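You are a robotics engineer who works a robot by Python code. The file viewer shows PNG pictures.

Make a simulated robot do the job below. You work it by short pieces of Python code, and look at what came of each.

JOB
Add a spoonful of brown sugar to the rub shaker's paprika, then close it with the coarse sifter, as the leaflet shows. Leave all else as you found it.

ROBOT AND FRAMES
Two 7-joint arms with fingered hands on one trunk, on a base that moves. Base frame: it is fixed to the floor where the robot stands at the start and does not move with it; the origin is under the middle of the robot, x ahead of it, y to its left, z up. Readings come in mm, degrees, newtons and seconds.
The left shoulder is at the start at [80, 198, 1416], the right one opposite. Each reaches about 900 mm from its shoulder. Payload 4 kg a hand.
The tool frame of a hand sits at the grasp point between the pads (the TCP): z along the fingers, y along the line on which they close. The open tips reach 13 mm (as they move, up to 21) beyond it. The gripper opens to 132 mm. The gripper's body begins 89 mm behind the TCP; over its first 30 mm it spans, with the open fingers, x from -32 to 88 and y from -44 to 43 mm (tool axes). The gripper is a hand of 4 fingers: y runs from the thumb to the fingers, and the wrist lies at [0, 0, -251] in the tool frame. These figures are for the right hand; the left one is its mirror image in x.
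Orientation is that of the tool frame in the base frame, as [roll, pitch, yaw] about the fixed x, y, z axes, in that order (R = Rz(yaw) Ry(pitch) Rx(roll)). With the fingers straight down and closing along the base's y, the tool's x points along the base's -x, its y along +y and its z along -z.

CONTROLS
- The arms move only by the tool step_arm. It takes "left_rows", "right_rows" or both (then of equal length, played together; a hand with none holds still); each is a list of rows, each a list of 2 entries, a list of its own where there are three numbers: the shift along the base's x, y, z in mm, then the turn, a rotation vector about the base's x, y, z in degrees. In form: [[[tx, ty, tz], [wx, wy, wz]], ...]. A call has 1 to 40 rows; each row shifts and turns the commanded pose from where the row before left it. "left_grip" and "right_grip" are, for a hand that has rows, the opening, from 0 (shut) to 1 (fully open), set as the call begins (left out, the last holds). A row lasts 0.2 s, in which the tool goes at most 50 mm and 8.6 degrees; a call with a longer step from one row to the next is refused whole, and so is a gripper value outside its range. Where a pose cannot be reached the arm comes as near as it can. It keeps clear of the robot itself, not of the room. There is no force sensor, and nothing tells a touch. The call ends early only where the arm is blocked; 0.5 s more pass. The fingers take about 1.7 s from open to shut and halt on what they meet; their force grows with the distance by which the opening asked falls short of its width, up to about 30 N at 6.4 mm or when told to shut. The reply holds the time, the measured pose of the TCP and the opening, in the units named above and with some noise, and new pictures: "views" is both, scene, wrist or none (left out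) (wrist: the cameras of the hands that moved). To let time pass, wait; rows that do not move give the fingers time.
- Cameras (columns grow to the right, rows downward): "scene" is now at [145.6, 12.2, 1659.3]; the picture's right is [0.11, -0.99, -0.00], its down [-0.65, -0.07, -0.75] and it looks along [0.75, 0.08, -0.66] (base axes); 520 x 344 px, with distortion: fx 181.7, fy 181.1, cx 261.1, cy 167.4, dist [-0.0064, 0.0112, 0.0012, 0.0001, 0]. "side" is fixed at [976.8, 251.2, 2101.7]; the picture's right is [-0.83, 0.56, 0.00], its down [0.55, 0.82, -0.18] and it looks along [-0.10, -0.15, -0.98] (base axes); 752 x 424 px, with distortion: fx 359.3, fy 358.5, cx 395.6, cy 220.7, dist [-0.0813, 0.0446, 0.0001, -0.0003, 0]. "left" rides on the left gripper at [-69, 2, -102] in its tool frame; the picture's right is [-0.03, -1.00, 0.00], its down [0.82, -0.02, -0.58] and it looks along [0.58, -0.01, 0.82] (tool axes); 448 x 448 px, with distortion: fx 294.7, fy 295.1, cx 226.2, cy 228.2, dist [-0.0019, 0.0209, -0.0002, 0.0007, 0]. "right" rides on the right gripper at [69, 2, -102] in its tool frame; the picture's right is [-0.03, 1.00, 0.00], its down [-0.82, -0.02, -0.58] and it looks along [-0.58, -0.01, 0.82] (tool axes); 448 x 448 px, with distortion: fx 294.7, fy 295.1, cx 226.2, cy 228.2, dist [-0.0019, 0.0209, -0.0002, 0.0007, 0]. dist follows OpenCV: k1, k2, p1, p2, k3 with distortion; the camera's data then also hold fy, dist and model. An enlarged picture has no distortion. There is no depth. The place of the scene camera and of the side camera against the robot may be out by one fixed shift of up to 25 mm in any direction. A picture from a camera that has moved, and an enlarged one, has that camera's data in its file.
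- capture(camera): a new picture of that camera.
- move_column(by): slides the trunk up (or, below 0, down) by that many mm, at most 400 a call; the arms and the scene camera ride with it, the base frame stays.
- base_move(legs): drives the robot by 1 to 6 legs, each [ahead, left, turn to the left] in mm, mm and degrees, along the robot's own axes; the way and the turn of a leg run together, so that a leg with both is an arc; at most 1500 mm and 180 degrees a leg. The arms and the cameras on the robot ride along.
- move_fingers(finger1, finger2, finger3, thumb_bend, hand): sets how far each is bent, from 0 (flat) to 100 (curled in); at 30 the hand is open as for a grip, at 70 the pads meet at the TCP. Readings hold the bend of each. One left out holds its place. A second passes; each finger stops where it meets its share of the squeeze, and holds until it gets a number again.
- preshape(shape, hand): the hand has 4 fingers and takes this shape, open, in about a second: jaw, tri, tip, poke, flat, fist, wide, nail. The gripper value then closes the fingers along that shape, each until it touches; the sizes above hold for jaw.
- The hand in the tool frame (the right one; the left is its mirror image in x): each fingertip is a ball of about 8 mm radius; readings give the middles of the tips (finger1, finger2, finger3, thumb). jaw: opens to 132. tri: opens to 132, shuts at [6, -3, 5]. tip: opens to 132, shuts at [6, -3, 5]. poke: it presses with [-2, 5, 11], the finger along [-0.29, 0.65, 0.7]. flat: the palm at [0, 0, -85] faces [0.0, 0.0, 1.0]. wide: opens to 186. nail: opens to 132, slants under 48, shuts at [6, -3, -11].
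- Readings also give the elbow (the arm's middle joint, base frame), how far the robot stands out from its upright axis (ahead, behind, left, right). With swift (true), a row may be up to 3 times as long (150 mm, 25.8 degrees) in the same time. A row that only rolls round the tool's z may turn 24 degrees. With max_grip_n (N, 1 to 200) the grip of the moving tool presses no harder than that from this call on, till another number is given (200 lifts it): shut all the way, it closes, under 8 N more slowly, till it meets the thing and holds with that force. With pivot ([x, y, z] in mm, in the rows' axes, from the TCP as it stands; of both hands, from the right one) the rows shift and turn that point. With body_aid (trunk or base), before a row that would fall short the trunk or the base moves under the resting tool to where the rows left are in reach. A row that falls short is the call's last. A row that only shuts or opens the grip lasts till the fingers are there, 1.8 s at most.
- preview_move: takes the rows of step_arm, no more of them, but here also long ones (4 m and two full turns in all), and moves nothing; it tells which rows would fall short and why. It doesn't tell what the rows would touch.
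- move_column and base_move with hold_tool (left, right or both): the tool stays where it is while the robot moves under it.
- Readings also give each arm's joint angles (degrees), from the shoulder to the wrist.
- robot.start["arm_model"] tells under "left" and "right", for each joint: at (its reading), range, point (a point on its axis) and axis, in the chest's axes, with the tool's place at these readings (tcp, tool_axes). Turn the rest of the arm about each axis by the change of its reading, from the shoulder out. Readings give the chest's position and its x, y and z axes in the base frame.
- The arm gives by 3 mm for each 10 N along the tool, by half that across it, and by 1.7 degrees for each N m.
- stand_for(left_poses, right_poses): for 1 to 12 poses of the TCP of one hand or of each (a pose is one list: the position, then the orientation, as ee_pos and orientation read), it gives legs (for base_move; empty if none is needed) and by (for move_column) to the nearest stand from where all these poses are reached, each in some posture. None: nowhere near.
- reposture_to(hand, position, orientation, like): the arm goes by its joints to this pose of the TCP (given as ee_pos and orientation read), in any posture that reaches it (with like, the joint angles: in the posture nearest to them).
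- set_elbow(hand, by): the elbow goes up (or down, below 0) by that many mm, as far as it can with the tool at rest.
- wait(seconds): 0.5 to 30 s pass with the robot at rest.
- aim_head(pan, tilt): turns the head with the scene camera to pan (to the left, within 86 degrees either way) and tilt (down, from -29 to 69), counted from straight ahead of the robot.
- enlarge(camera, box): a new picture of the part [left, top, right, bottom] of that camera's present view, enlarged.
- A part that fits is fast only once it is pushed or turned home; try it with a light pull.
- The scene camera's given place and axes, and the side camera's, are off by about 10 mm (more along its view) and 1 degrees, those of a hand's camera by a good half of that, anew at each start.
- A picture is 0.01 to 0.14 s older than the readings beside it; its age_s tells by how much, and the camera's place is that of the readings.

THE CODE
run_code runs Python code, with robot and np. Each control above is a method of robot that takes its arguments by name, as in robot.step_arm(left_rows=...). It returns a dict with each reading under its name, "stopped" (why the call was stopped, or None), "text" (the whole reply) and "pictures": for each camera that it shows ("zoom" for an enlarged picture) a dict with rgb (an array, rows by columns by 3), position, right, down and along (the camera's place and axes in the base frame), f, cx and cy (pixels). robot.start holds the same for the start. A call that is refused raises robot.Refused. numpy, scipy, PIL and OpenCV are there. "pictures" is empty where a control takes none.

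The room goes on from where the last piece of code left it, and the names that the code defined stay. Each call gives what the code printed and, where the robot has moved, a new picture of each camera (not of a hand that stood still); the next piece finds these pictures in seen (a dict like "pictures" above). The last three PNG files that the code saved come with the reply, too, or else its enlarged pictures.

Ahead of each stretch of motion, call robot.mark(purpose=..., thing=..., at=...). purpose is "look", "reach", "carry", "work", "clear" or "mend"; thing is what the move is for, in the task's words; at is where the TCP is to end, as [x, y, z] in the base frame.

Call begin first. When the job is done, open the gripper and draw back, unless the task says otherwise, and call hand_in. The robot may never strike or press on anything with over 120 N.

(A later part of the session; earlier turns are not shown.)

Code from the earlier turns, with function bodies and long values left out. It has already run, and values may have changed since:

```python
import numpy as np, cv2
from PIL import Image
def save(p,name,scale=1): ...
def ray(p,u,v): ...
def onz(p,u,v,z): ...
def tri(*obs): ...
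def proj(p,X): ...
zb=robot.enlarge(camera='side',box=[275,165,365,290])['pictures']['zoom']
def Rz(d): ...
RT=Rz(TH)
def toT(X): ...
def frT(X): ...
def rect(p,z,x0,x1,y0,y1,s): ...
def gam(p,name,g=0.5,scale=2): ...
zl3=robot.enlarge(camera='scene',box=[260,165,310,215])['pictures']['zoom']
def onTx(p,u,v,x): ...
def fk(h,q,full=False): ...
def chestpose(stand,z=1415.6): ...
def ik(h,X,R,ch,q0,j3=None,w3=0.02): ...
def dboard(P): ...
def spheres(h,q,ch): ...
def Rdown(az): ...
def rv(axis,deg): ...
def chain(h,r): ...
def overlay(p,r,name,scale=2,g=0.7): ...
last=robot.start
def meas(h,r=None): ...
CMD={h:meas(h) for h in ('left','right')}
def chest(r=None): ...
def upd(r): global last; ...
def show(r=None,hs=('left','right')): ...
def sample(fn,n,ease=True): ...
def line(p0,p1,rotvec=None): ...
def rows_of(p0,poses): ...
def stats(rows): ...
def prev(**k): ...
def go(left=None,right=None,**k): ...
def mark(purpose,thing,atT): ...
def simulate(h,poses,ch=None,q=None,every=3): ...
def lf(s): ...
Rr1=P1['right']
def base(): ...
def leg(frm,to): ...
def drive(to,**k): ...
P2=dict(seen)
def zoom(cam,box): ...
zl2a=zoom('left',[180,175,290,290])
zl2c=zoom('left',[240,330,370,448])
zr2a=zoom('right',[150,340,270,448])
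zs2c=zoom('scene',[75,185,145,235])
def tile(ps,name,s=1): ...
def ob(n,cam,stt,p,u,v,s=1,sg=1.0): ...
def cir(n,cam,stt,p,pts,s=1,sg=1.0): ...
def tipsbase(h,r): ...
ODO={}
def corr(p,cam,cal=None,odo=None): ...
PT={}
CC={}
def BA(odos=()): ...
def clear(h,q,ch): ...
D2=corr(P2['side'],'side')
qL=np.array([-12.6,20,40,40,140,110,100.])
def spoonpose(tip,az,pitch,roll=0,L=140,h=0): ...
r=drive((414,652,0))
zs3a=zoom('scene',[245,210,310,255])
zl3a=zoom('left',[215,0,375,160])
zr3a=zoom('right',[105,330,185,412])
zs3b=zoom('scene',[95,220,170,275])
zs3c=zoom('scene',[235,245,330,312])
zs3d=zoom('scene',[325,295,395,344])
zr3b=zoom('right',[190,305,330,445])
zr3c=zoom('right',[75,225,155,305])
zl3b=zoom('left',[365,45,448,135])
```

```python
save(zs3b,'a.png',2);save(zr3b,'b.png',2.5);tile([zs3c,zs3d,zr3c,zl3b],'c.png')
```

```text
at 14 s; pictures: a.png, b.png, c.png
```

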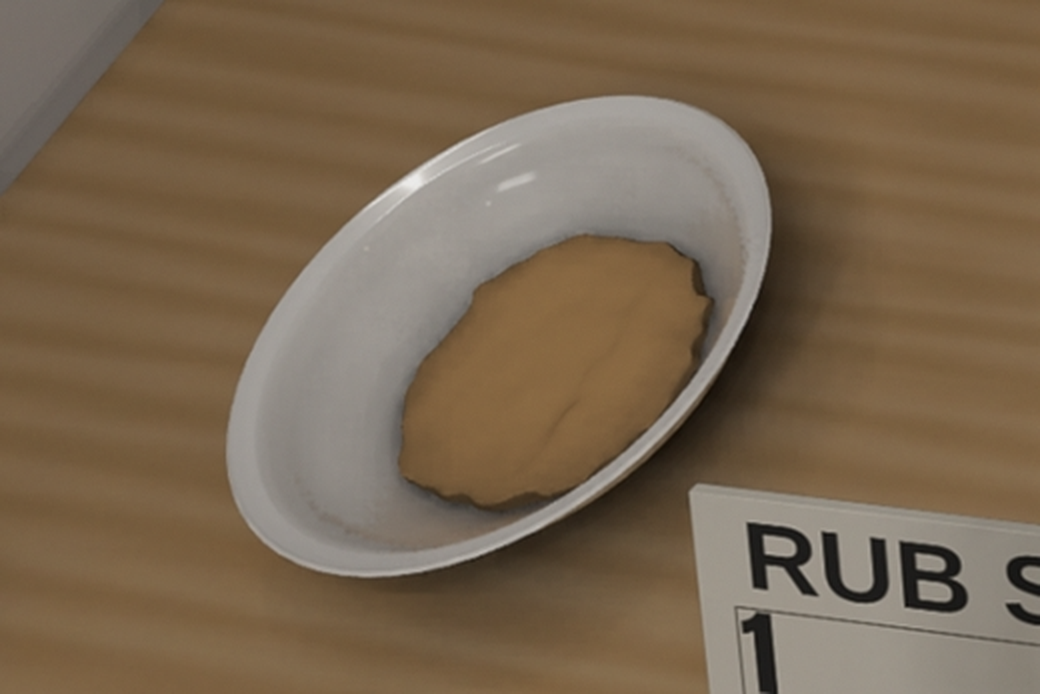

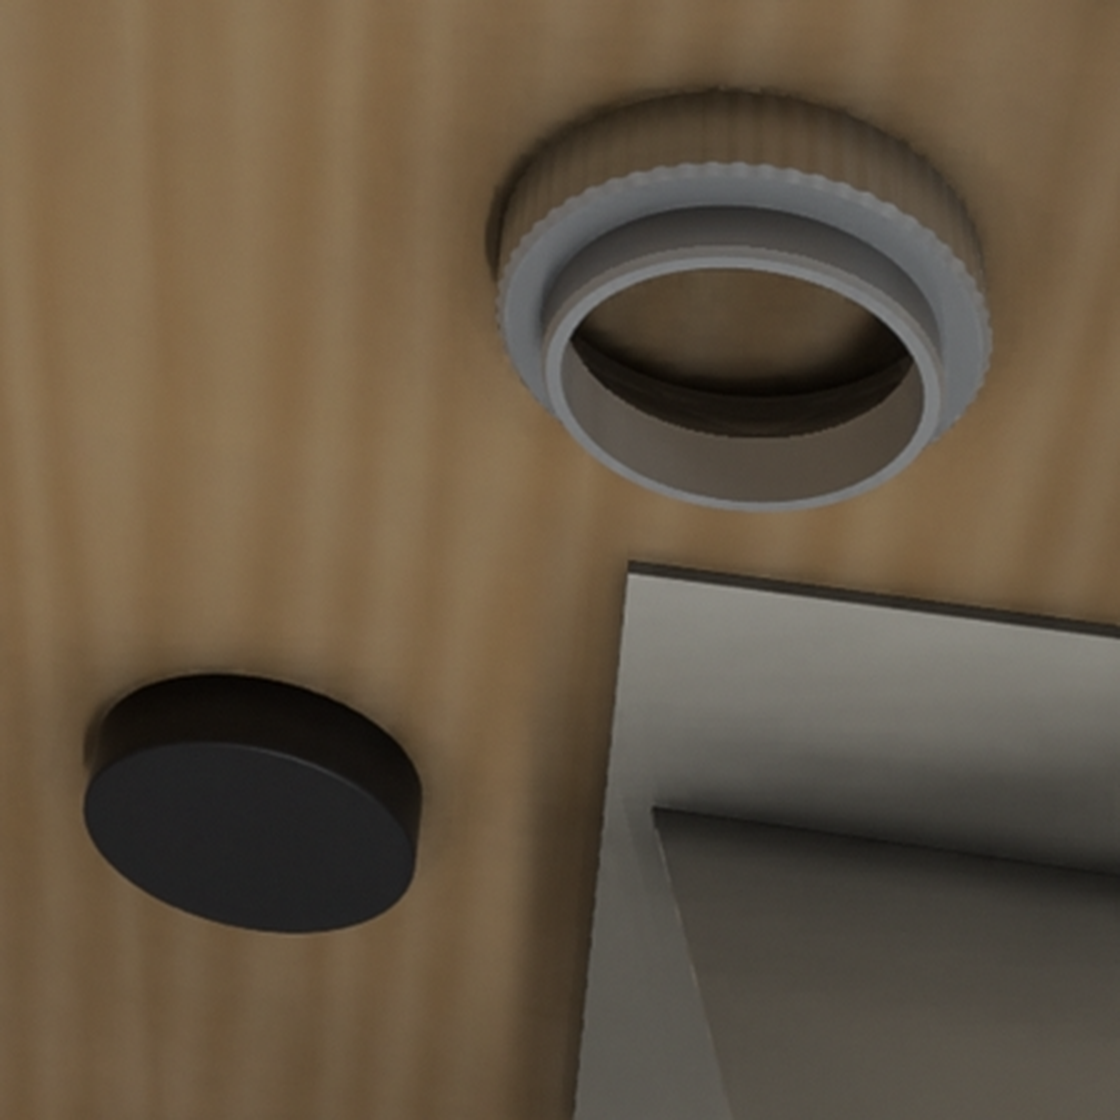

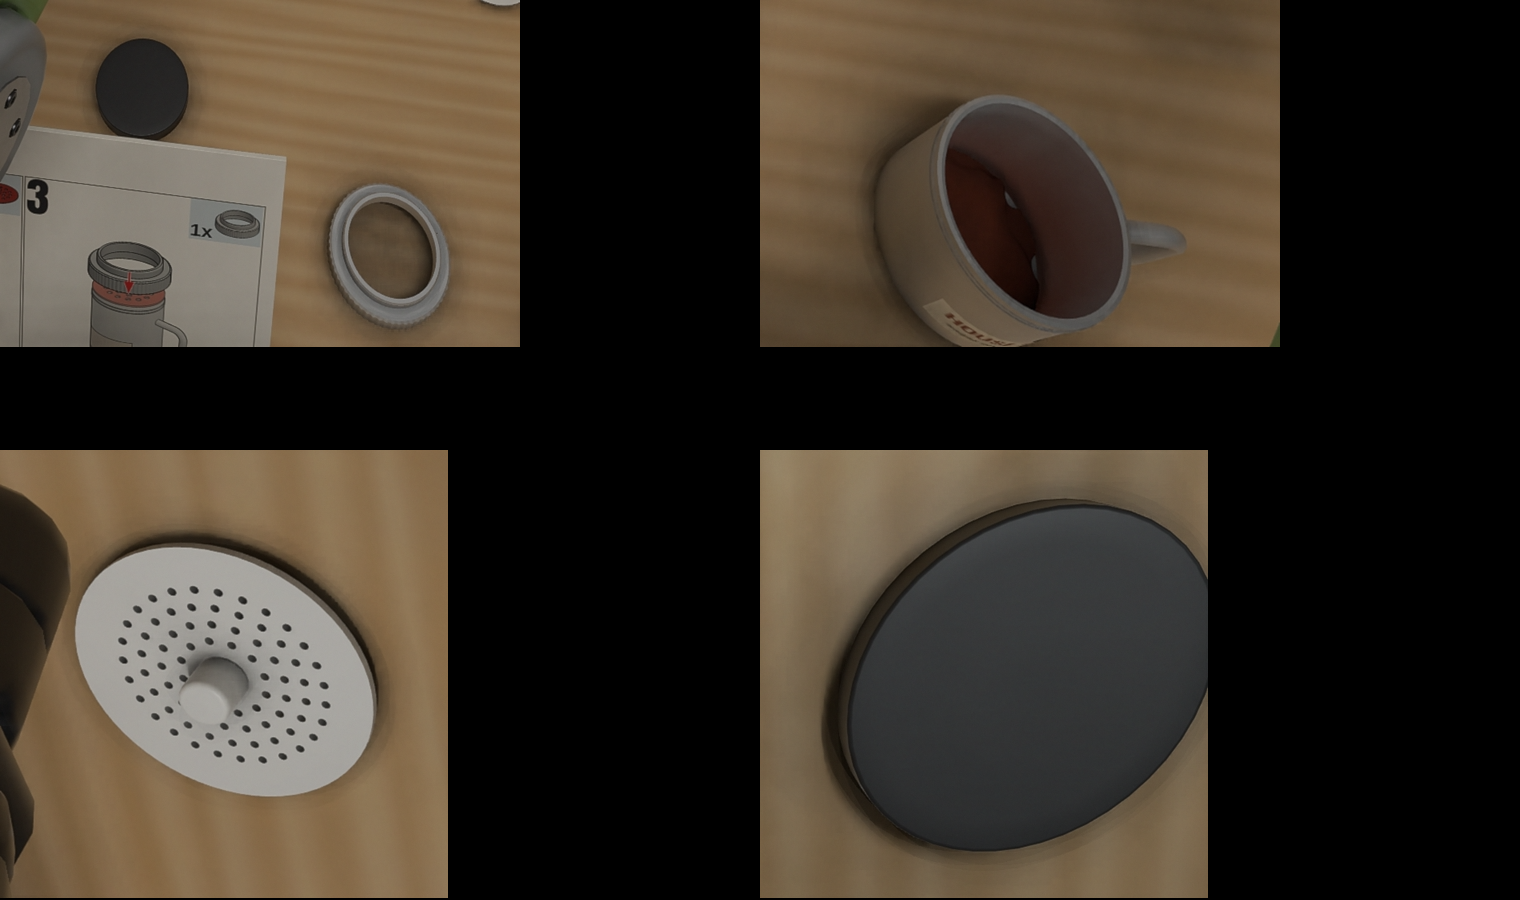

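```python
ob('send','scene',3,zs3a,1019,623,2.5,1.5);ob('send','right',3,zr3a,692,92,2.5,2)
ob('stip','scene',3,zs3a,258,331,2.5,1.5);ob('stip','left',3,zl3a,495,1028,2.5,1.5);ob('stip','right',3,zr3a,492,1039,2.5,2)
ob('sneck','scene',3,zs3a,497,408,2.5,1.5);ob('sneck','left',3,zl3a,521,698,2.5,1.5);ob('sneck','right',3,zr3a,542,815,2.5,2);ob('sneck','left',2,zl2a,421,642,2,1.5)
ob('wknob','right',3,zr3c,204,252,1,1.5);ob('btl','scene',3,zs3b,691,490,2);ob('btr','scene',3,zs3c,286,159)
ob('stand','right',3,zr3b,629,574,2.5,1);ob('stand','scene',0,zl3,252,102,2,1);ob('stand','side',0,zb,798,387,1.5,1);ob('stand','right',2,zr2a,279,769,2,1.5)
cir('bowl','scene',3,zs3b,[(226,455),(630,96),(772,220),(360,577),(400,182),(600,487),(280,305),(740,335)],2)
cir('captop','right',3,zr3b,[(84,805),(200,743),(416,865),(305,933),(330,770),(170,900)],2.5)
cir('captop','left',3,zl3b,[(86,275),(325,54),(225,401),(180,110),(400,310)],1,1.5)
cir('captop','scene',3,zs3c,[(96,90),(142,38),(188,88),(142,135)])
cir('ringtop','right',3,zr3b,[(546,370),(735,252),(942,395),(760,512)],2.5,1.5)
cir('ringtop','scene',3,zs3c,[(343,241),(382,195),(440,259),(400,306)])
cir('white','right',3,zr3c,[(75,180),(178,97),(374,265),(275,346)],1,1.5)
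cir('shaker','scene',3,zs3d,[(177,170),(238,95),(371,250),(305,333)],1,1.5)
BA(odos=(2,3))
```

```text
cost 45.5 n 277
{'scene': [10.22, 2.68, -10.09, -1.02, -0.45, 0.47], 'side': [1.42, 2.73, -6.28, -0.39, -0.2, -0.33], 'left': [-1.88, 4.86, 13.96, -0.09, -0.17, -0.85], 'right': [-1.32, 2.21, 3.7, -0.22, -0.15, 0.01], 'shift': [-2.19, -1.83, 7.39]} {2: array([0.3, 0.2, 0.1]), 3: array([-0.2, -0.3,  0.1])}
bbl [ 589.9 1026.1  860.8]
bbr [586.8 602.  867.7]
btl [ 738.5 1022.5 1124.5]
btr [ 737.6  603.8 1123.6]
corner [535.8 -50.4 857.9]
lipend [1077.1  -35.3  878.3]
rknob [1023.1  993.6  876.5]
send [964.9 539.3 861.9]
sneck [999.6 669.6 875.6]
stand [778.5 602.6 862.9]
stip [1017.   731.9  873.4]
t2c [525.5 885.  860.9]
wknob [999.5 396.  875.9]
bowl [ 852.7 1257.   914.8] 83.6
captop [858.1 699.9 874.9] 37.7
red [1023.3  994.1  865.4] 37.9
ringtop [763.8 508.5 887. ] 34.2
shaker [681.4 369.2 965.5] 38.0
white [999.5 396.2 866. ] 38.2
  big ('shaker', 'left', 1) [ 0.1 -0.3 -0.6  0.4 -2.5 -1.2  1.3  1.2]
  big ('ringtop', 'right', 2) [-0.3 -0.7 -2.4 -1.1 -1.4]
at 14 s; pictures: none, as the robot has not moved
```

```python
SE=toT(PT['send']);STP=toT(PT['stip']);dS=(STP-SE)*[1,1,0];LS=np.linalg.norm(dS);dS/=LS;nS=np.array([-dS[1],dS[0],0]);AZS=np.degrees(np.arctan2(dS[1],dS[0]))
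print(LS,AZS,(toT(PT['sneck'])-SE)@np.stack([dS,nS],1))
def rayT(p,cam,u,v,s=1,st=None):
    o,d=ray(corr(p,cam,odo=ODO.get(st)),(u+.5)/s-.5,(v+.5)/s-.5);return toT(o),toT(d)
def onplane(p,cam,u,v,s,P0,n,st=None):
    o,d=rayT(p,cam,u,v,s,st);return o+d*((np.array(P0)-o)@n)/(d@n)
def onzT(p,cam,u,v,s,z,st=None): return onplane(p,cam,u,v,s,[0,0,z],np.array([0,0,1.]),st)
im=zs3a['rgb'].astype(float)
big=cv2.resize(zs3a['rgb'].astype(np.uint8),None,fx=2.5,fy=2.5,interpolation=cv2.INTER_CUBIC).astype(float)
sat=(big[...,0]-big[...,2])/(big[...,0]+1)
for u in range(510,1010,40):
    v0=int(408+(u-497)*0.41);col=sat[v0-45:v0+45,u];ix=np.where(col<0.27)[0]
    a,b=v0-45+ix.min(),v0-45+ix.max()
    X=onplane(zs3a,'scene',u,(a+b)/2,2.5,SE,nS,3);A=onzT(zs3a,'scene',u,a,2.5,X[2],3);B=onzT(zs3a,'scene',u,b,2.5,X[2],3)
    print(u,a,b,'s',round((X-SE)@dS,1),'z',round(X[2],1),'w',round(abs((A-B)@nS),1))
for (u0,u1,v,z) in [(531,611,10,868),(521,577,300,873),(511,541,600,877),(402,622,860,874)]:
    A=onzT(zl3a,'left',u0,v,2.5,z,3)-SE;B=onzT(zl3a,'left',u1,v,2.5,z,3)-SE;print('s',round(A@dS,1),'lat',round(A@nS,1),round(B@nS,1))
gam(zr3c,'a.png',0.6,2.5)
```

```text
199.55608671476412 74.85133298065439 [134.9   0.5]
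510 399 425 s 130.8 z 875.9 w 6.6
550 414 438 s 120.3 z 876.0 w 6.0
590 431 456 s 109.8 z 874.4 w 6.3
630 447 475 s 99.4 z 872.8 w 7.0
670 463 495 s 88.9 z 871.0 w 8.0
710 479 515 s 78.5 z 869.2 w 8.9
750 494 537 s 68.2 z 867.1 w 10.7
790 511 555 s 57.9 z 865.6 w 10.9
830 526 575 s 47.6 z 864.0 w 12.1
870 543 593 s 37.4 z 862.5 w 12.3
910 559 610 s 27.3 z 861.4 w 12.5
950 574 625 s 17.3 z 861.1 w 12.5
990 587 638 s 7.5 z 861.7 w 12.4
s 31.4 lat -6.0 6.8
s 71.7 lat -4.2 5.3
s 118.4 lat -2.2 3.2
s 166.0 lat -20.4 22.2
at 14 s; pictures: a.png
```

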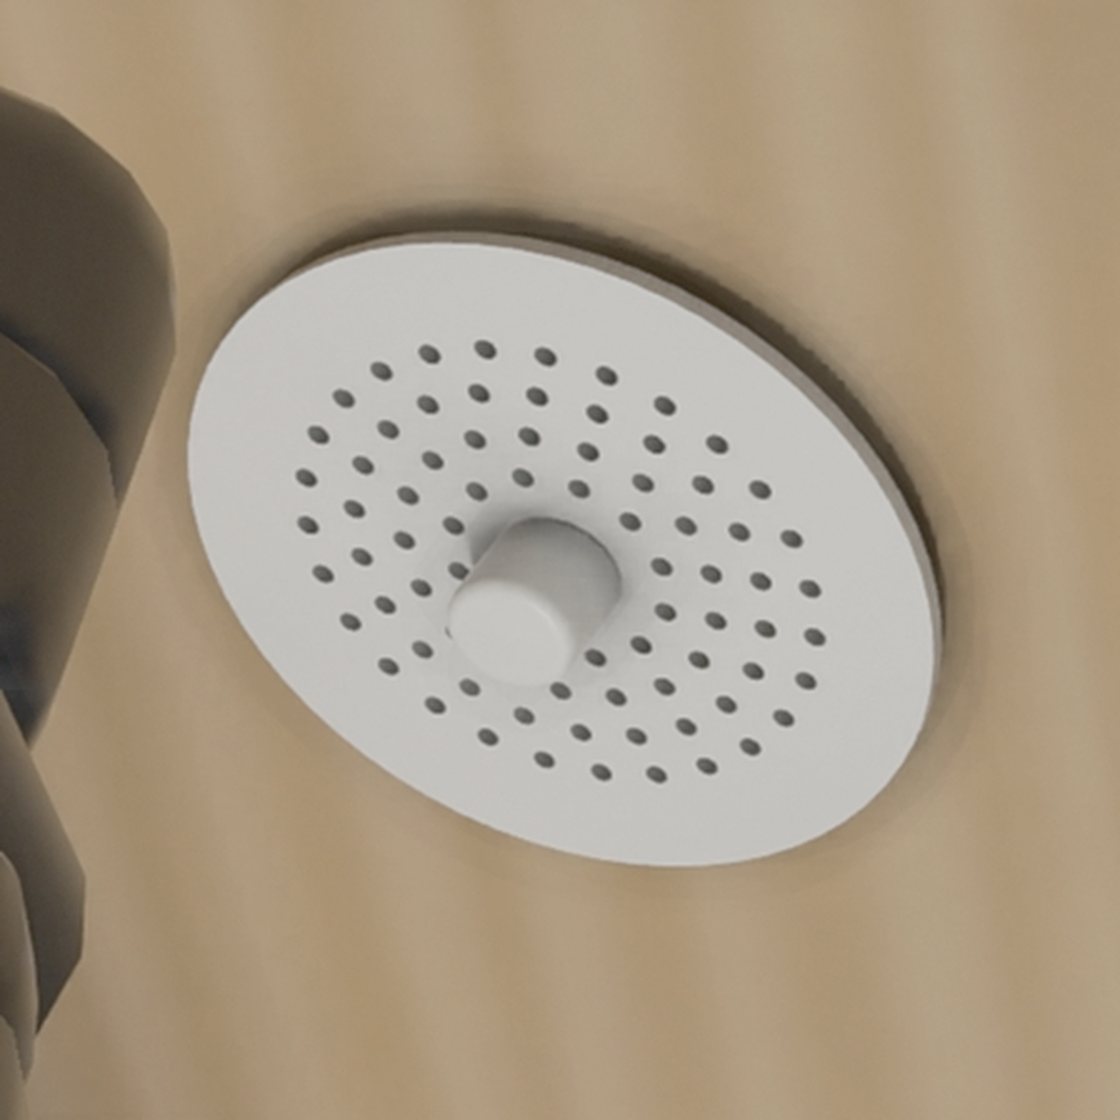

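```python
ZT=860
B0=np.array([586,602,862.]);BU=np.array([152,0,263.]);BV=np.array([0,423,0.])
RG=rv(nS,-10)@Rdown(AZS)
Hc=SE+dS*88+nS*0.4;Hc[2]=871.4
XG=Hc-RG[:,2]*5
print(XG,RG)
ch=chest()
for j3 in (-20,0,10,20,30,40):
    q,e=ik('left',XG,RG,ch,last['left_joint angles'],j3=j3,w3=0.05);print(j3,q,round(e,1),clear('left',q,ch))
PRE=(XG+[0,0,55],RG)
pl=sample(line(CMD['left'],PRE),14)
simulate('left',pl+[(XG,RG)],every=2)
prev(left=pl+[(XG,RG)])
```

```text
[987.3 623.5 876.3] [[ 0.3  1.   0. ]
 [ 1.  -0.3  0.2]
 [ 0.2  0.  -1. ]]
-20 [-29.6  50.7 -20.   51.8 138.3 102.5 163.7] 0.0 (-1, 67)
0 [-29.6  40.9  -0.   41.1 138.5 101.9 164. ] 0.0 (0, 67)
10 [-29.6  37.3  10.   32.8 139.6  99.5 165.4] 0.0 (7, 67)
20 [-29.6  35.3  20.   21.3 141.5  94.9 168. ] 0.0 (21, 67)
30 [-29.6  35.5  24.7  13.7 142.9  91.3 170. ] 0.0 (31, 67)
40 [-29.6  35.5  24.7  13.7 142.9  91.3 170. ] 0.1 (31, 67)
0 [ 991.5  643.7 1202.8] [-23.1  15.9  62.6  52.7 107.  162.  110.7] 0.0 (92, 72)
2 [ 991.   641.2 1169.4] [-24.1  17.5  52.7  59.2 105.4 162.  111.3] 0.0 (69, 72)
4 [ 990.2  637.5 1119.3] [-25.4  16.4  48.9  56.9 114.4 149.4 123.8] 0.0 (57, 72)
6 [ 989.4  633.7 1069.2] [-26.6  16.7  44.9  52.9 120.7 139.1 133.7] 0.0 (47, 71)
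8 [ 988.6  630.  1019. ] [-27.8  18.9  39.7  47.7 125.7 129.6 142.5] 0.0 (34, 71)
10 [987.8 626.3 968.9] [-28.8  23.3  32.9  40.9 130.2 120.  151.1] 0.0 (23, 69)
12 [987.3 623.8 935.5] [-29.5  28.1  27.   35.  133.3 112.9 157.1] 0.0 (20, 67)
14 [987.3 623.5 876.3] [-29.6  35.6  17.1  25.1 140.8  96.5 167.1] 0.0 (16, 67)
[(15, np.float64(55.0), np.float64(1.7))]
every row is in reach
left fingertips at the last pose, as now bent (base frame): [[1172.0, -57.0, 868.0], [1198.0, -33.0, 875.0], [1161.0, 9.0, 875.0], [1135.0, -15.0, 868.0]]
at 14 s; pictures: scene, side
```

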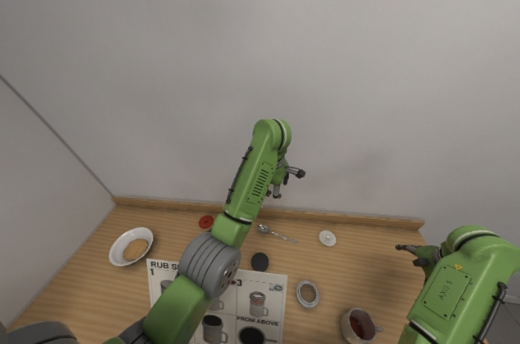

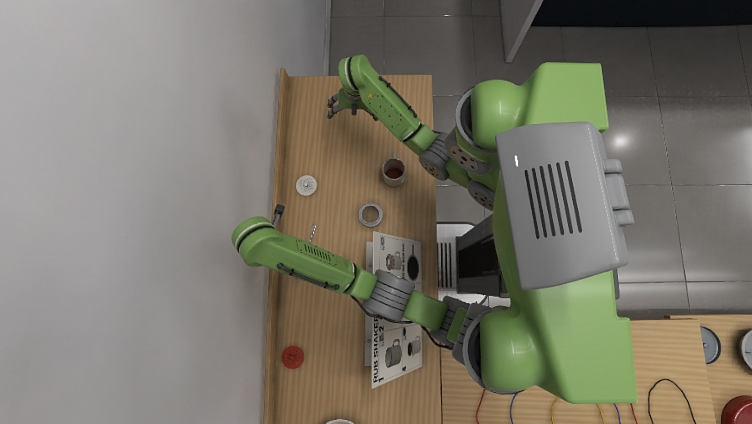

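```python
mark('reach','spoon',XG)
go(left=pl,left_grip=0.22);show(hs=('left',));print(last['left_fingertips'])
R4=last;zl4=zoom('left',[120,110,340,400]);zl4b=zoom('left',[150,120,310,280])
def draw(p,cam,ptsT,name,scale=2.5,g=0.7,lines=False):
    im=(255*(p['rgb']/255.)**g).astype(np.uint8);im=cv2.resize(im,None,fx=scale,fy=scale,interpolation=cv2.INTER_CUBIC)
    uv=(proj(corr(p,cam),np.array(ptsT)@RT.T)+.5)*scale-.5
    for a in uv:
        if np.abs(a).max()<1e5: cv2.circle(im,tuple(int(round(b)) for b in a),2,(255,0,0),-1)
    Image.fromarray(im).save(name);return uv
PROF=[(0,861.9),(17,861.1),(37,862.5),(58,865.6),(70,867.4),(88,870.8),(106,873.8),(120,876),(135,875.6),(199.6,873.4)]
SP=[np.r_[(SE+dS*s)[:2],z] for s,z in PROF]
TP=[toT(x) for x in tipsbase('left',last)]
print(draw(zl4,'left',SP+TP,'a.png'))
```

```text
t 18.1 stopped None base [420.5 652.2] 0.1 chest z 1432.2
left T [986.7 623.9 930.6] err [-0.6  0.4 -0.7] rot err [-0.  -0.1 -0.2] w 28.3 q [-29.5, 28.8, 24.5, 37.0, 133.1, 112.9, 156.9] clear (15, 69)
[[-18.4, 22.7, 4.4], [17.9, 22.0, 5.1], [18.2, -22.2, 5.2], [-18.4, -22.9, 6.2]]
[[ 606.7 -956. ]
 [ 594.7 -668.7]
 [ 583.9 -402.9]
 [ 574.7 -175.7]
 [ 570.2  -64.3]
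 [ 564.2   85.3]
 [ 559.   213.9]
 [ 555.5  302.3]
 [ 552.4  376.1]
 [ 542.4  611.1]
 [ 323.3  170.8]
 [ 357.6  491.5]
 [ 765.9  507.8]
 [ 830.8  182.5]]
at 18 s; pictures: scene, left, side, a.png
```

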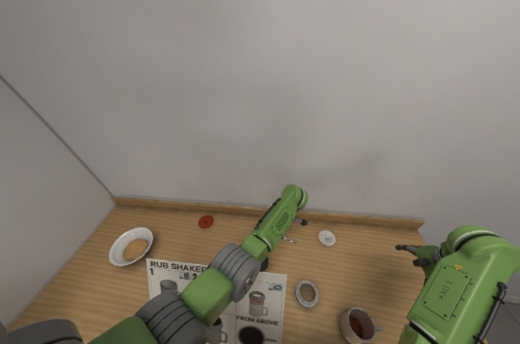

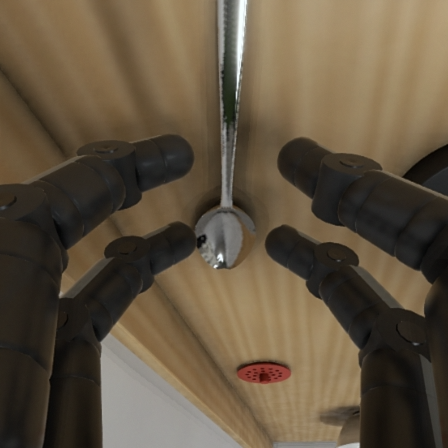

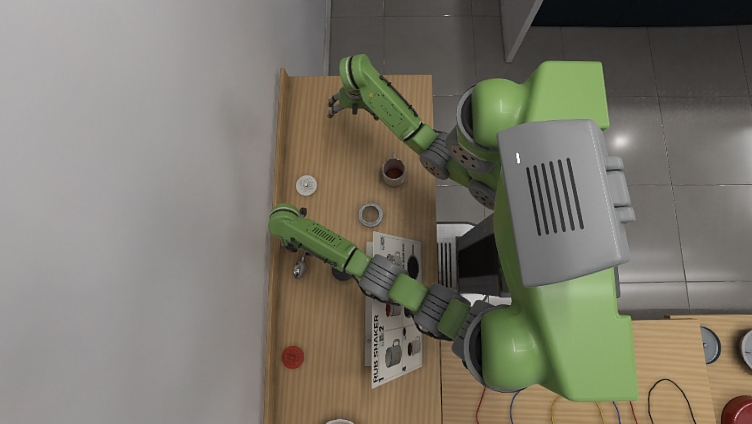

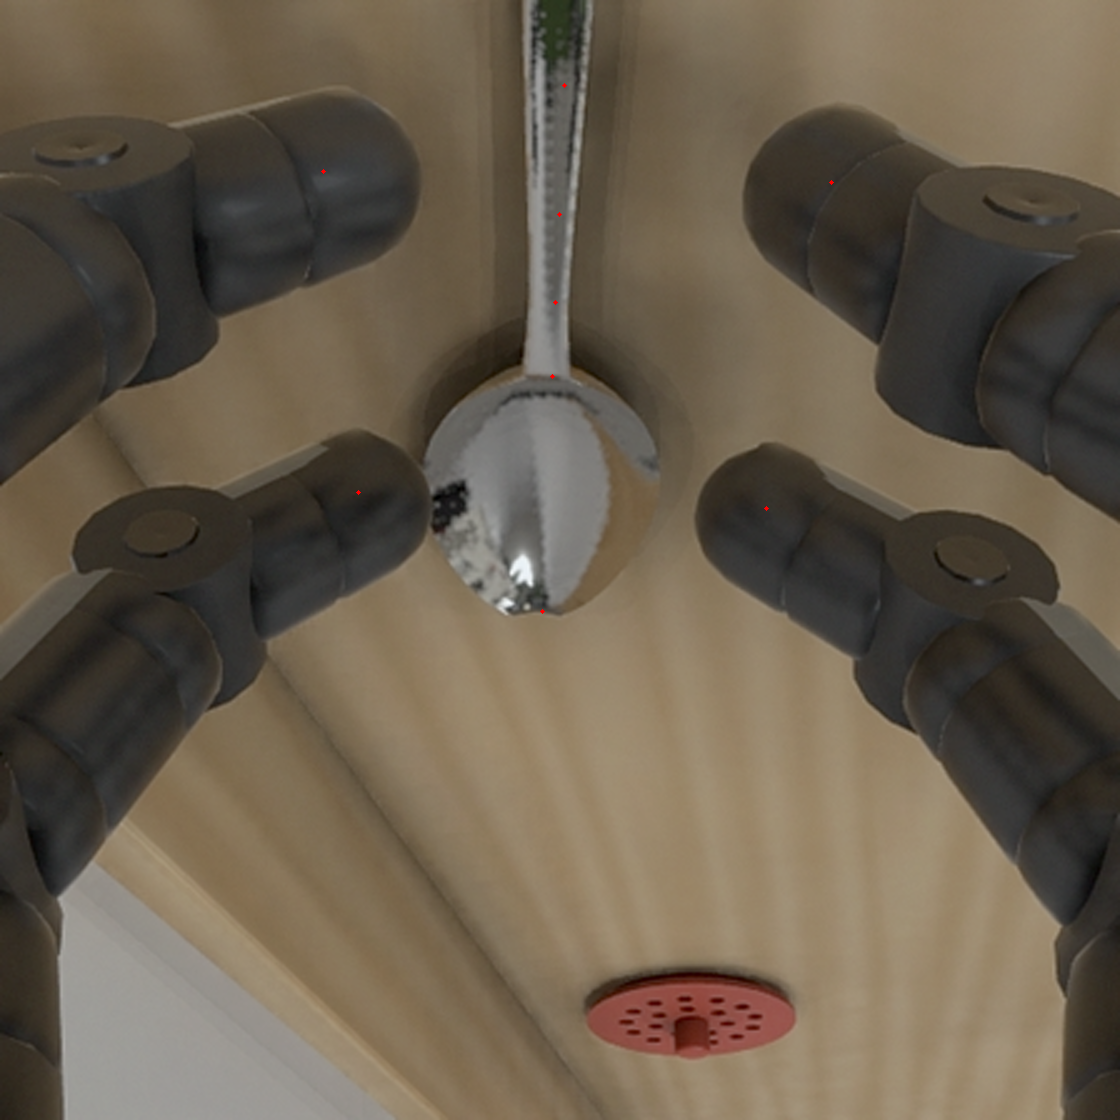

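```python
XG=XG-nS*0.7+[0.3,0,0.3]
pl=sample(line(CMD['left'],(XG,RG)),7)
go(left=pl);show(hs=('left',));print(last['left_fingertips'])
TP=[toT(x) for x in tipsbase('left',last)];print(np.array(TP))
R5=last;zl5=zoom('left',[120,110,340,400]);draw(zl5,'left',SP+TP,'a.png')
zr5=zoom('right',[95,300,215,420]);draw(zr5,'right',SP+TP,'b.png')
```

```text
t 19.7 stopped None base [420.5 652.2] 0.1 chest z 1432.3
left T [988.4 622.  877.6] err [ 0.1 -1.3  1. ] rot err [-0.  -0.1 -0.2] w 28.7 q [-29.5, 36.3, 12.2, 31.9, 139.6, 99.4, 165.2] clear (7, 68)
[[-18.4, 22.7, 4.4], [17.9, 22.0, 5.1], [18.2, -22.2, 5.2], [-18.0, -22.6, 5.2]]
[[1005.7  599.3  870.1]
 [1014.5  634.   875.7]
 [ 971.9  646.   875.6]
 [ 962.1  611.8  869.3]]
at 20 s; pictures: scene, left, side, a.png, b.png
```

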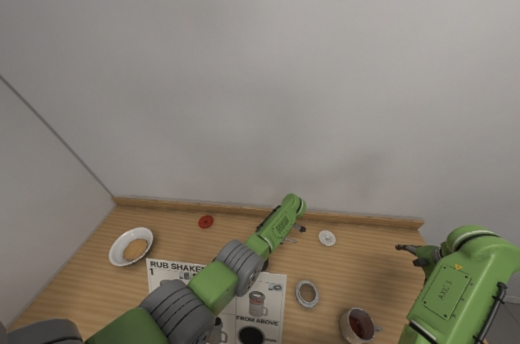

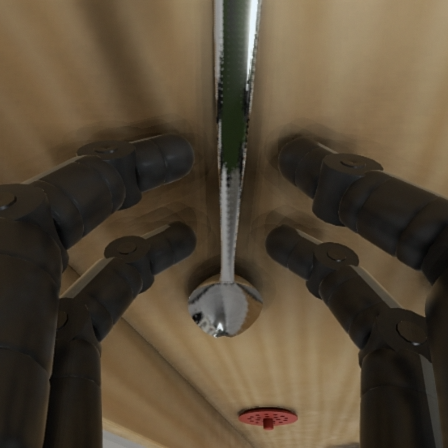

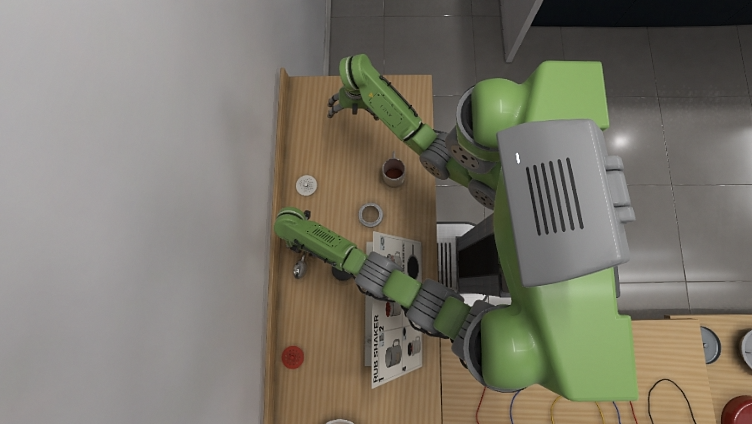

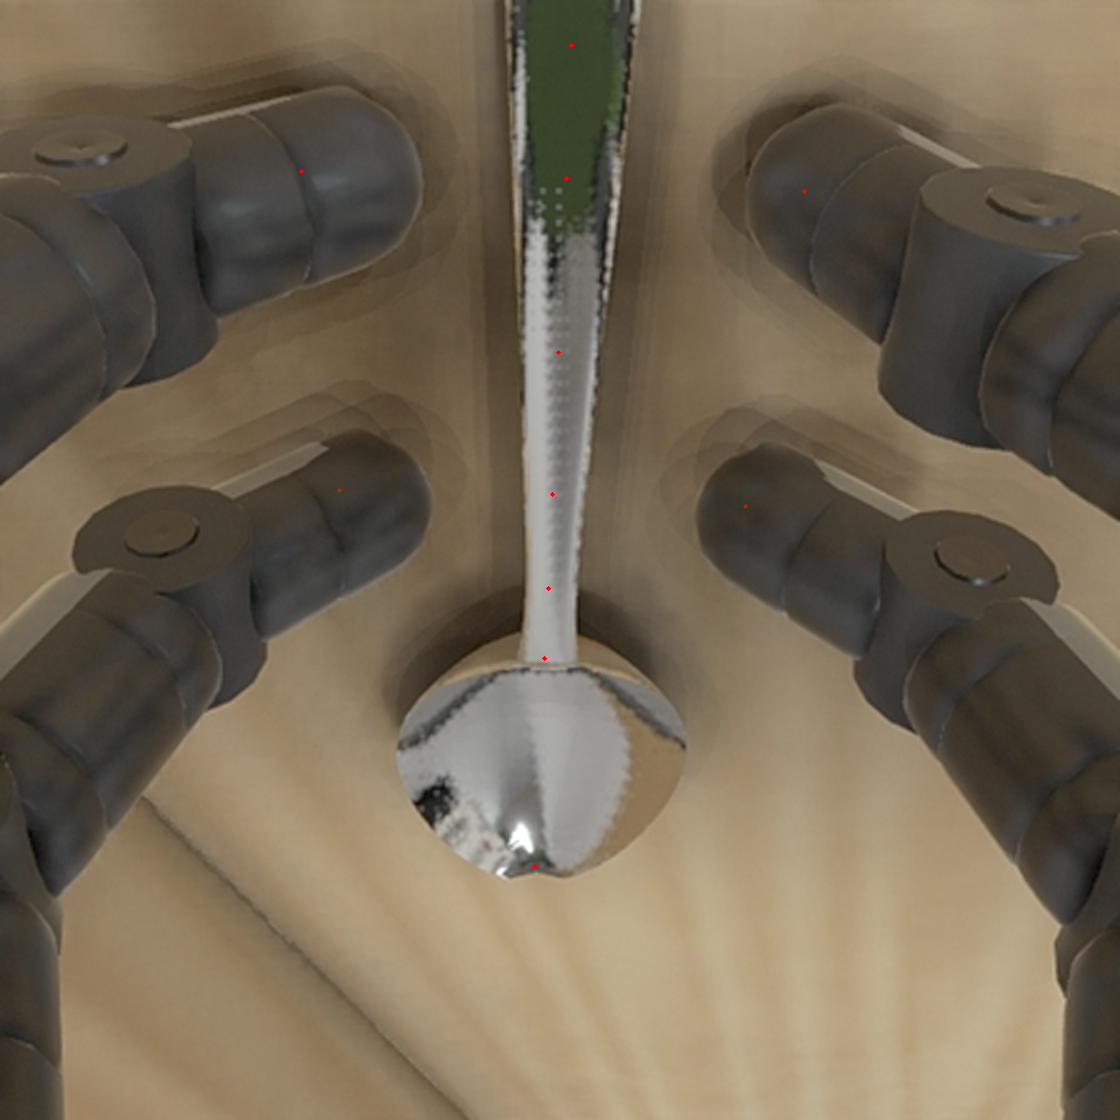

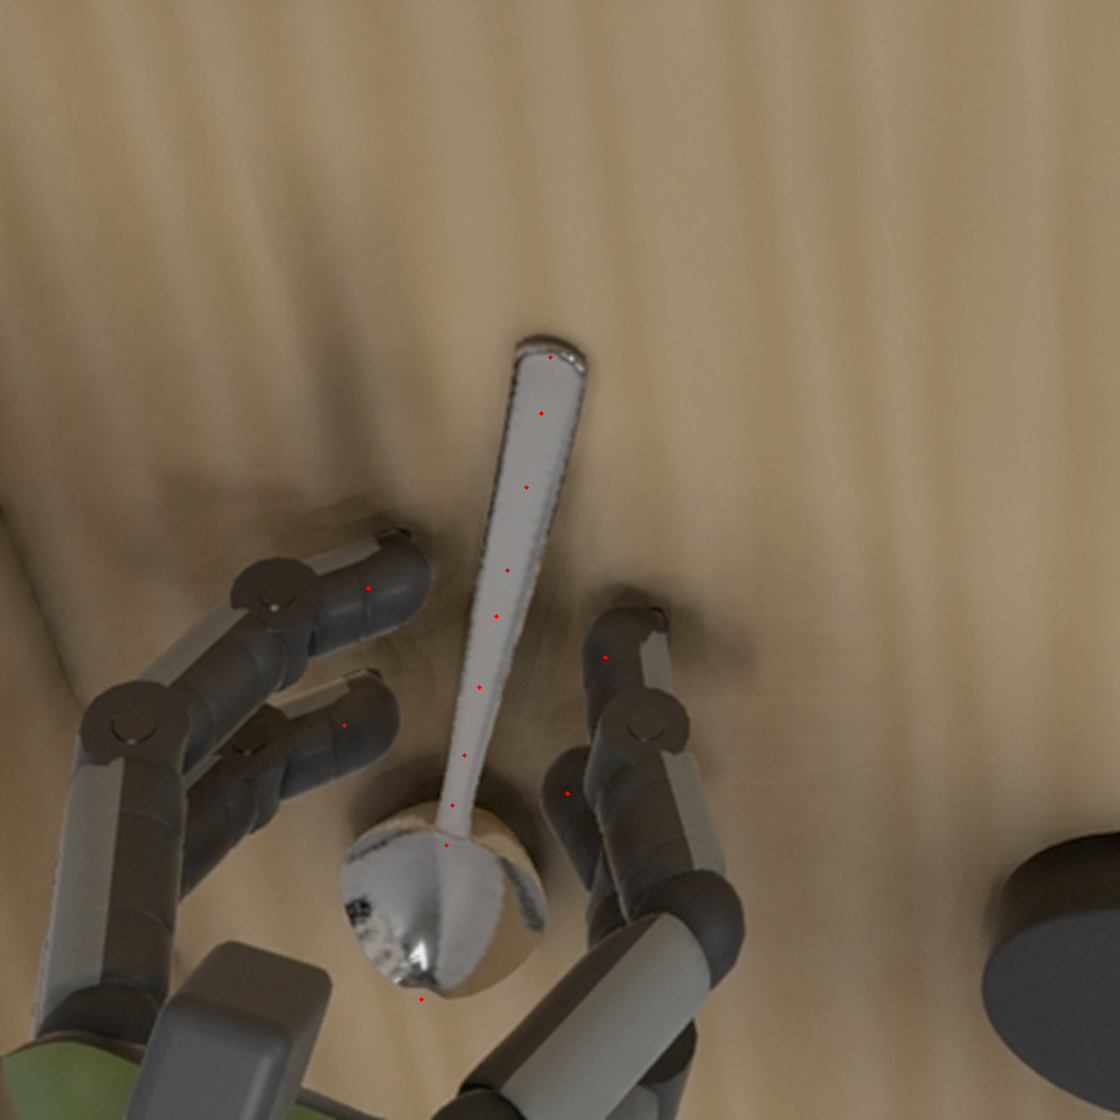

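```python
r=robot.capture(camera='left');print(r.keys())
def avgcam(cam,n=8):
    ps=[robot.capture(camera=cam)['pictures'][cam] for _ in range(n)]
    print('pos sd',np.std([p['position'] for p in ps],0))
    return {k:np.mean([p[k] for p in ps],0) for k in ('position','right','down','along')}
a=avgcam('left');print(a, zl5['position'])
print(toT(a['position'])-RG@[-69,2,-102], XG)
```

```text
dict_keys(['stopped', 'text', 'taken', 'pictures'])
pos sd [0. 0. 0.]
{'position': array([1101.9,  -82.9,  965.8]), 'right': array([-0.7,  0.7, -0. ]), 'down': array([0.5, 0.5, 0.7]), 'along': array([ 0.5,  0.5, -0.7])} [1101.9  -82.9  965.8]
[985.1 622.2 877.3] [988.2 623.3 876.6]
at 20 s; pictures: none, as the robot has not moved
```

```python
XG=XG+[0,0,-1.5]
go(left=[(XG,RG)]);show(hs=('left',))
go(left=[(XG,RG)],left_grip=0.0);show(hs=('left',));print(last['left_fingertips'],last['left_bend'])
TP=[toT(x) for x in tipsbase('left',last)];print(np.array(TP))
R6=last;zl6=zoom('left',[120,110,340,400]);draw(zl6,'left',SP+TP,'a.png')
zr6=zoom('right',[95,300,215,420]);draw(zr6,'right',SP+TP,'b.png')
```

```text
t 20.2 stopped None base [420.5 652.2] 0.1 chest z 1433.6
left T [988.2 622.1 877.4] err [-0.1 -1.2  2.3] rot err [-0.1 -0.2 -0.3] w 29.1 q [-29.4, 36.6, 11.9, 31.7, 139.9, 99.1, 165.2] clear (8, 68)
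t 20.9 stopped None base [420.5 652.2] 0.1 chest z 1433.1
left T [985.1 620.9 878.6] err [-3.1 -2.4  3.5] rot err [-0.2  0.1 -0.5] w 16.5 q [-29.4, 36.5, 12.0, 31.7, 139.9, 99.3, 165.0] clear (8, 69)
[[-18.5, 16.8, 5.0], [18.5, 15.7, 5.5], [17.8, -14.9, 5.2], [-17.8, -18.4, 5.6]] [65.0, 66.0, 66.0, 65.0]
[[ 996.6  599.7  870.5]
 [1005.4  635.2  876.3]
 [ 975.7  642.7  876.5]
 [ 962.9  609.9  870.1]]
at 21 s; pictures: scene, left, side, a.png, b.png
```

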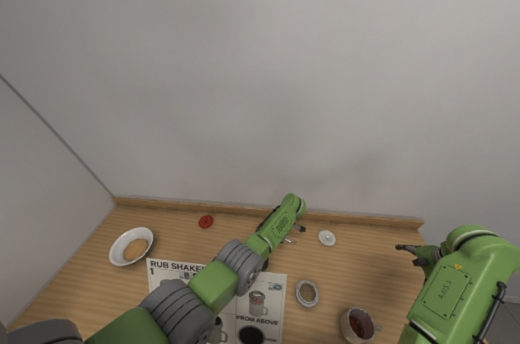

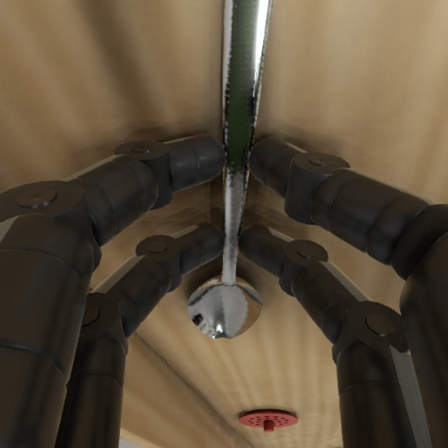

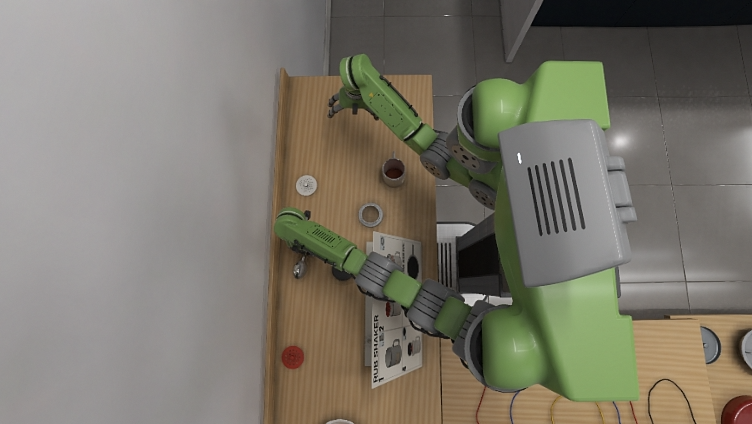

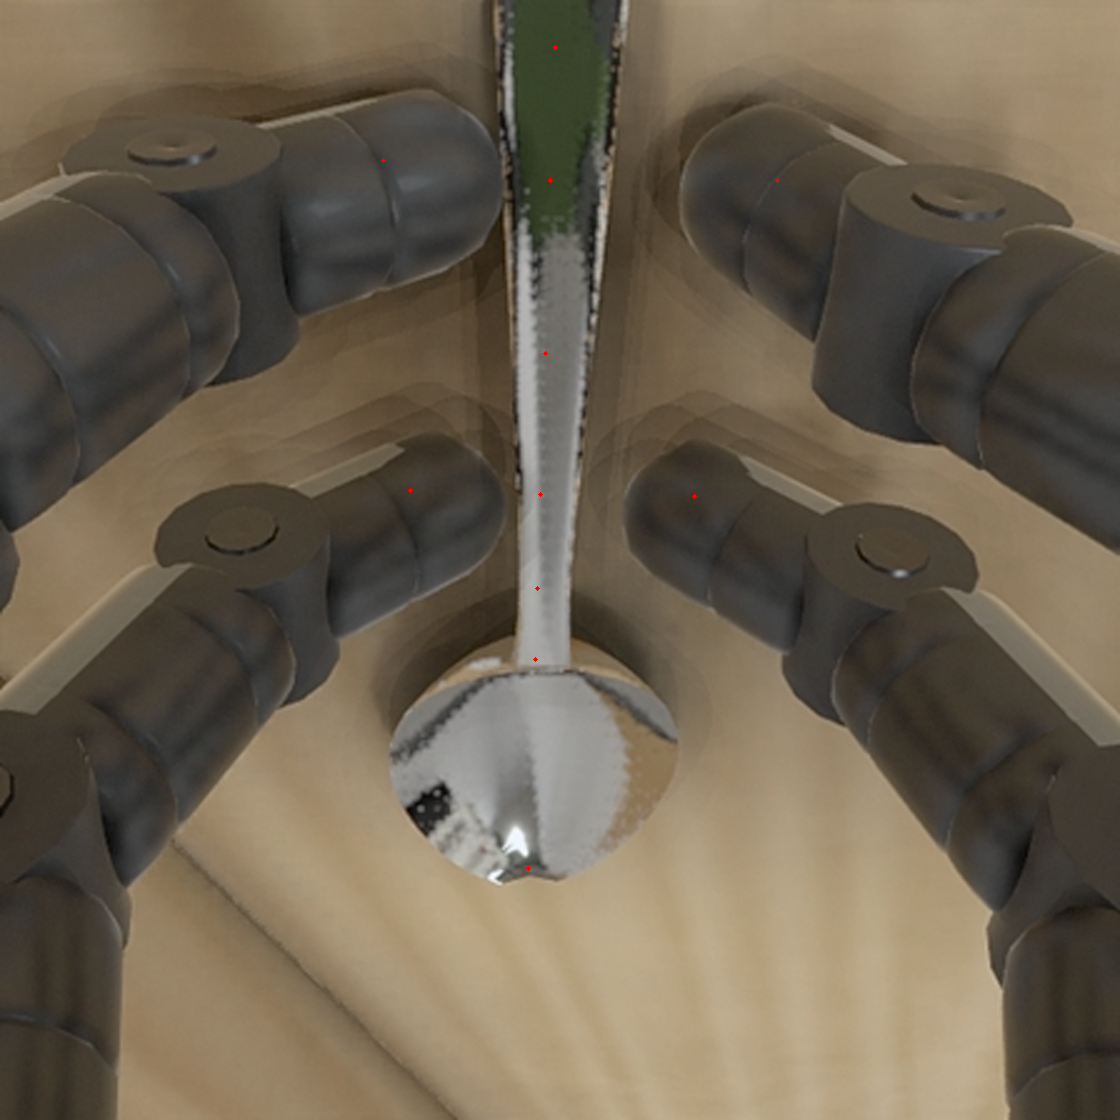

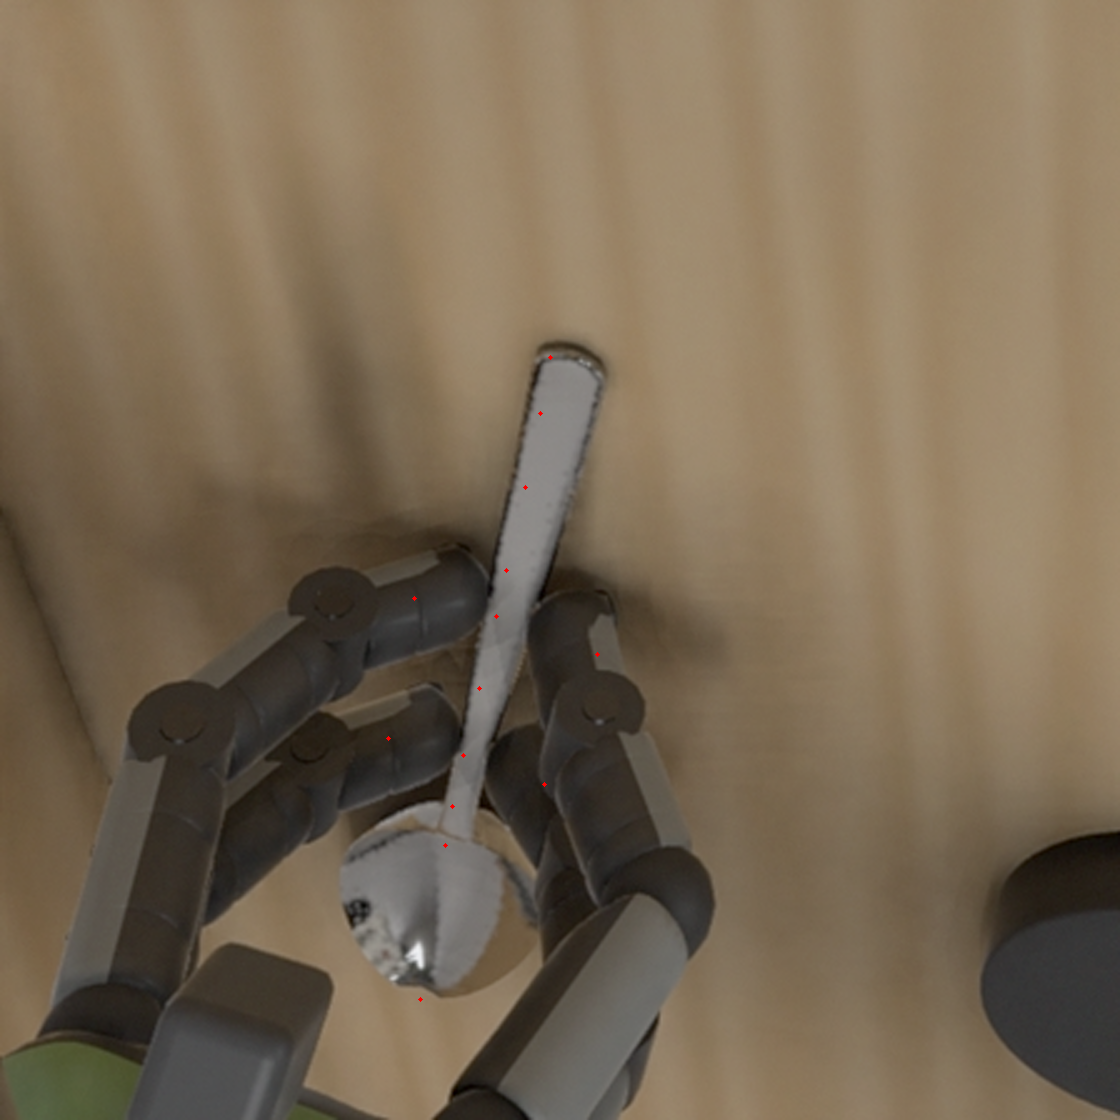

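```python
zl6=zoom('left',[120,110,340,400]);gam(zl6,'b.png',0.7,2)
mark('carry','spoon',[760,1257,990])
pl=[(XG+[0,0,z],RG) for z in (3,7,14,24,36,48,55)]
go(left=pl);show(hs=('left',));print(last['left_fingertips'],last['left_bend'])
R7=last;zl7=zoom('left',[120,110,340,400]);gam(zl7,'a.png',0.7,2)
zr7=zoom('right',[60,320,200,448]);gam(zr7,'c.png',0.7,2.5)
```

```text
t 23.1 stopped None base [420.5 652.2] 0.1 chest z 1433.0
left T [986.1 622.  929.9] err [-2.1 -1.3 -0.2] rot err [ 0.  -0.3 -0.4] w 0.1 q [-29.5, 29.0, 23.6, 38.0, 133.0, 113.1, 156.8] clear (14, 69)
[[-18.4, 3.8, 4.0], [18.4, 2.8, 3.6], [17.4, -5.3, 5.4], [-17.6, -5.1, 4.4]] [72.0, 72.0, 71.0, 71.0]
at 23 s; pictures: scene, left, side, b.png, a.png, c.png
```

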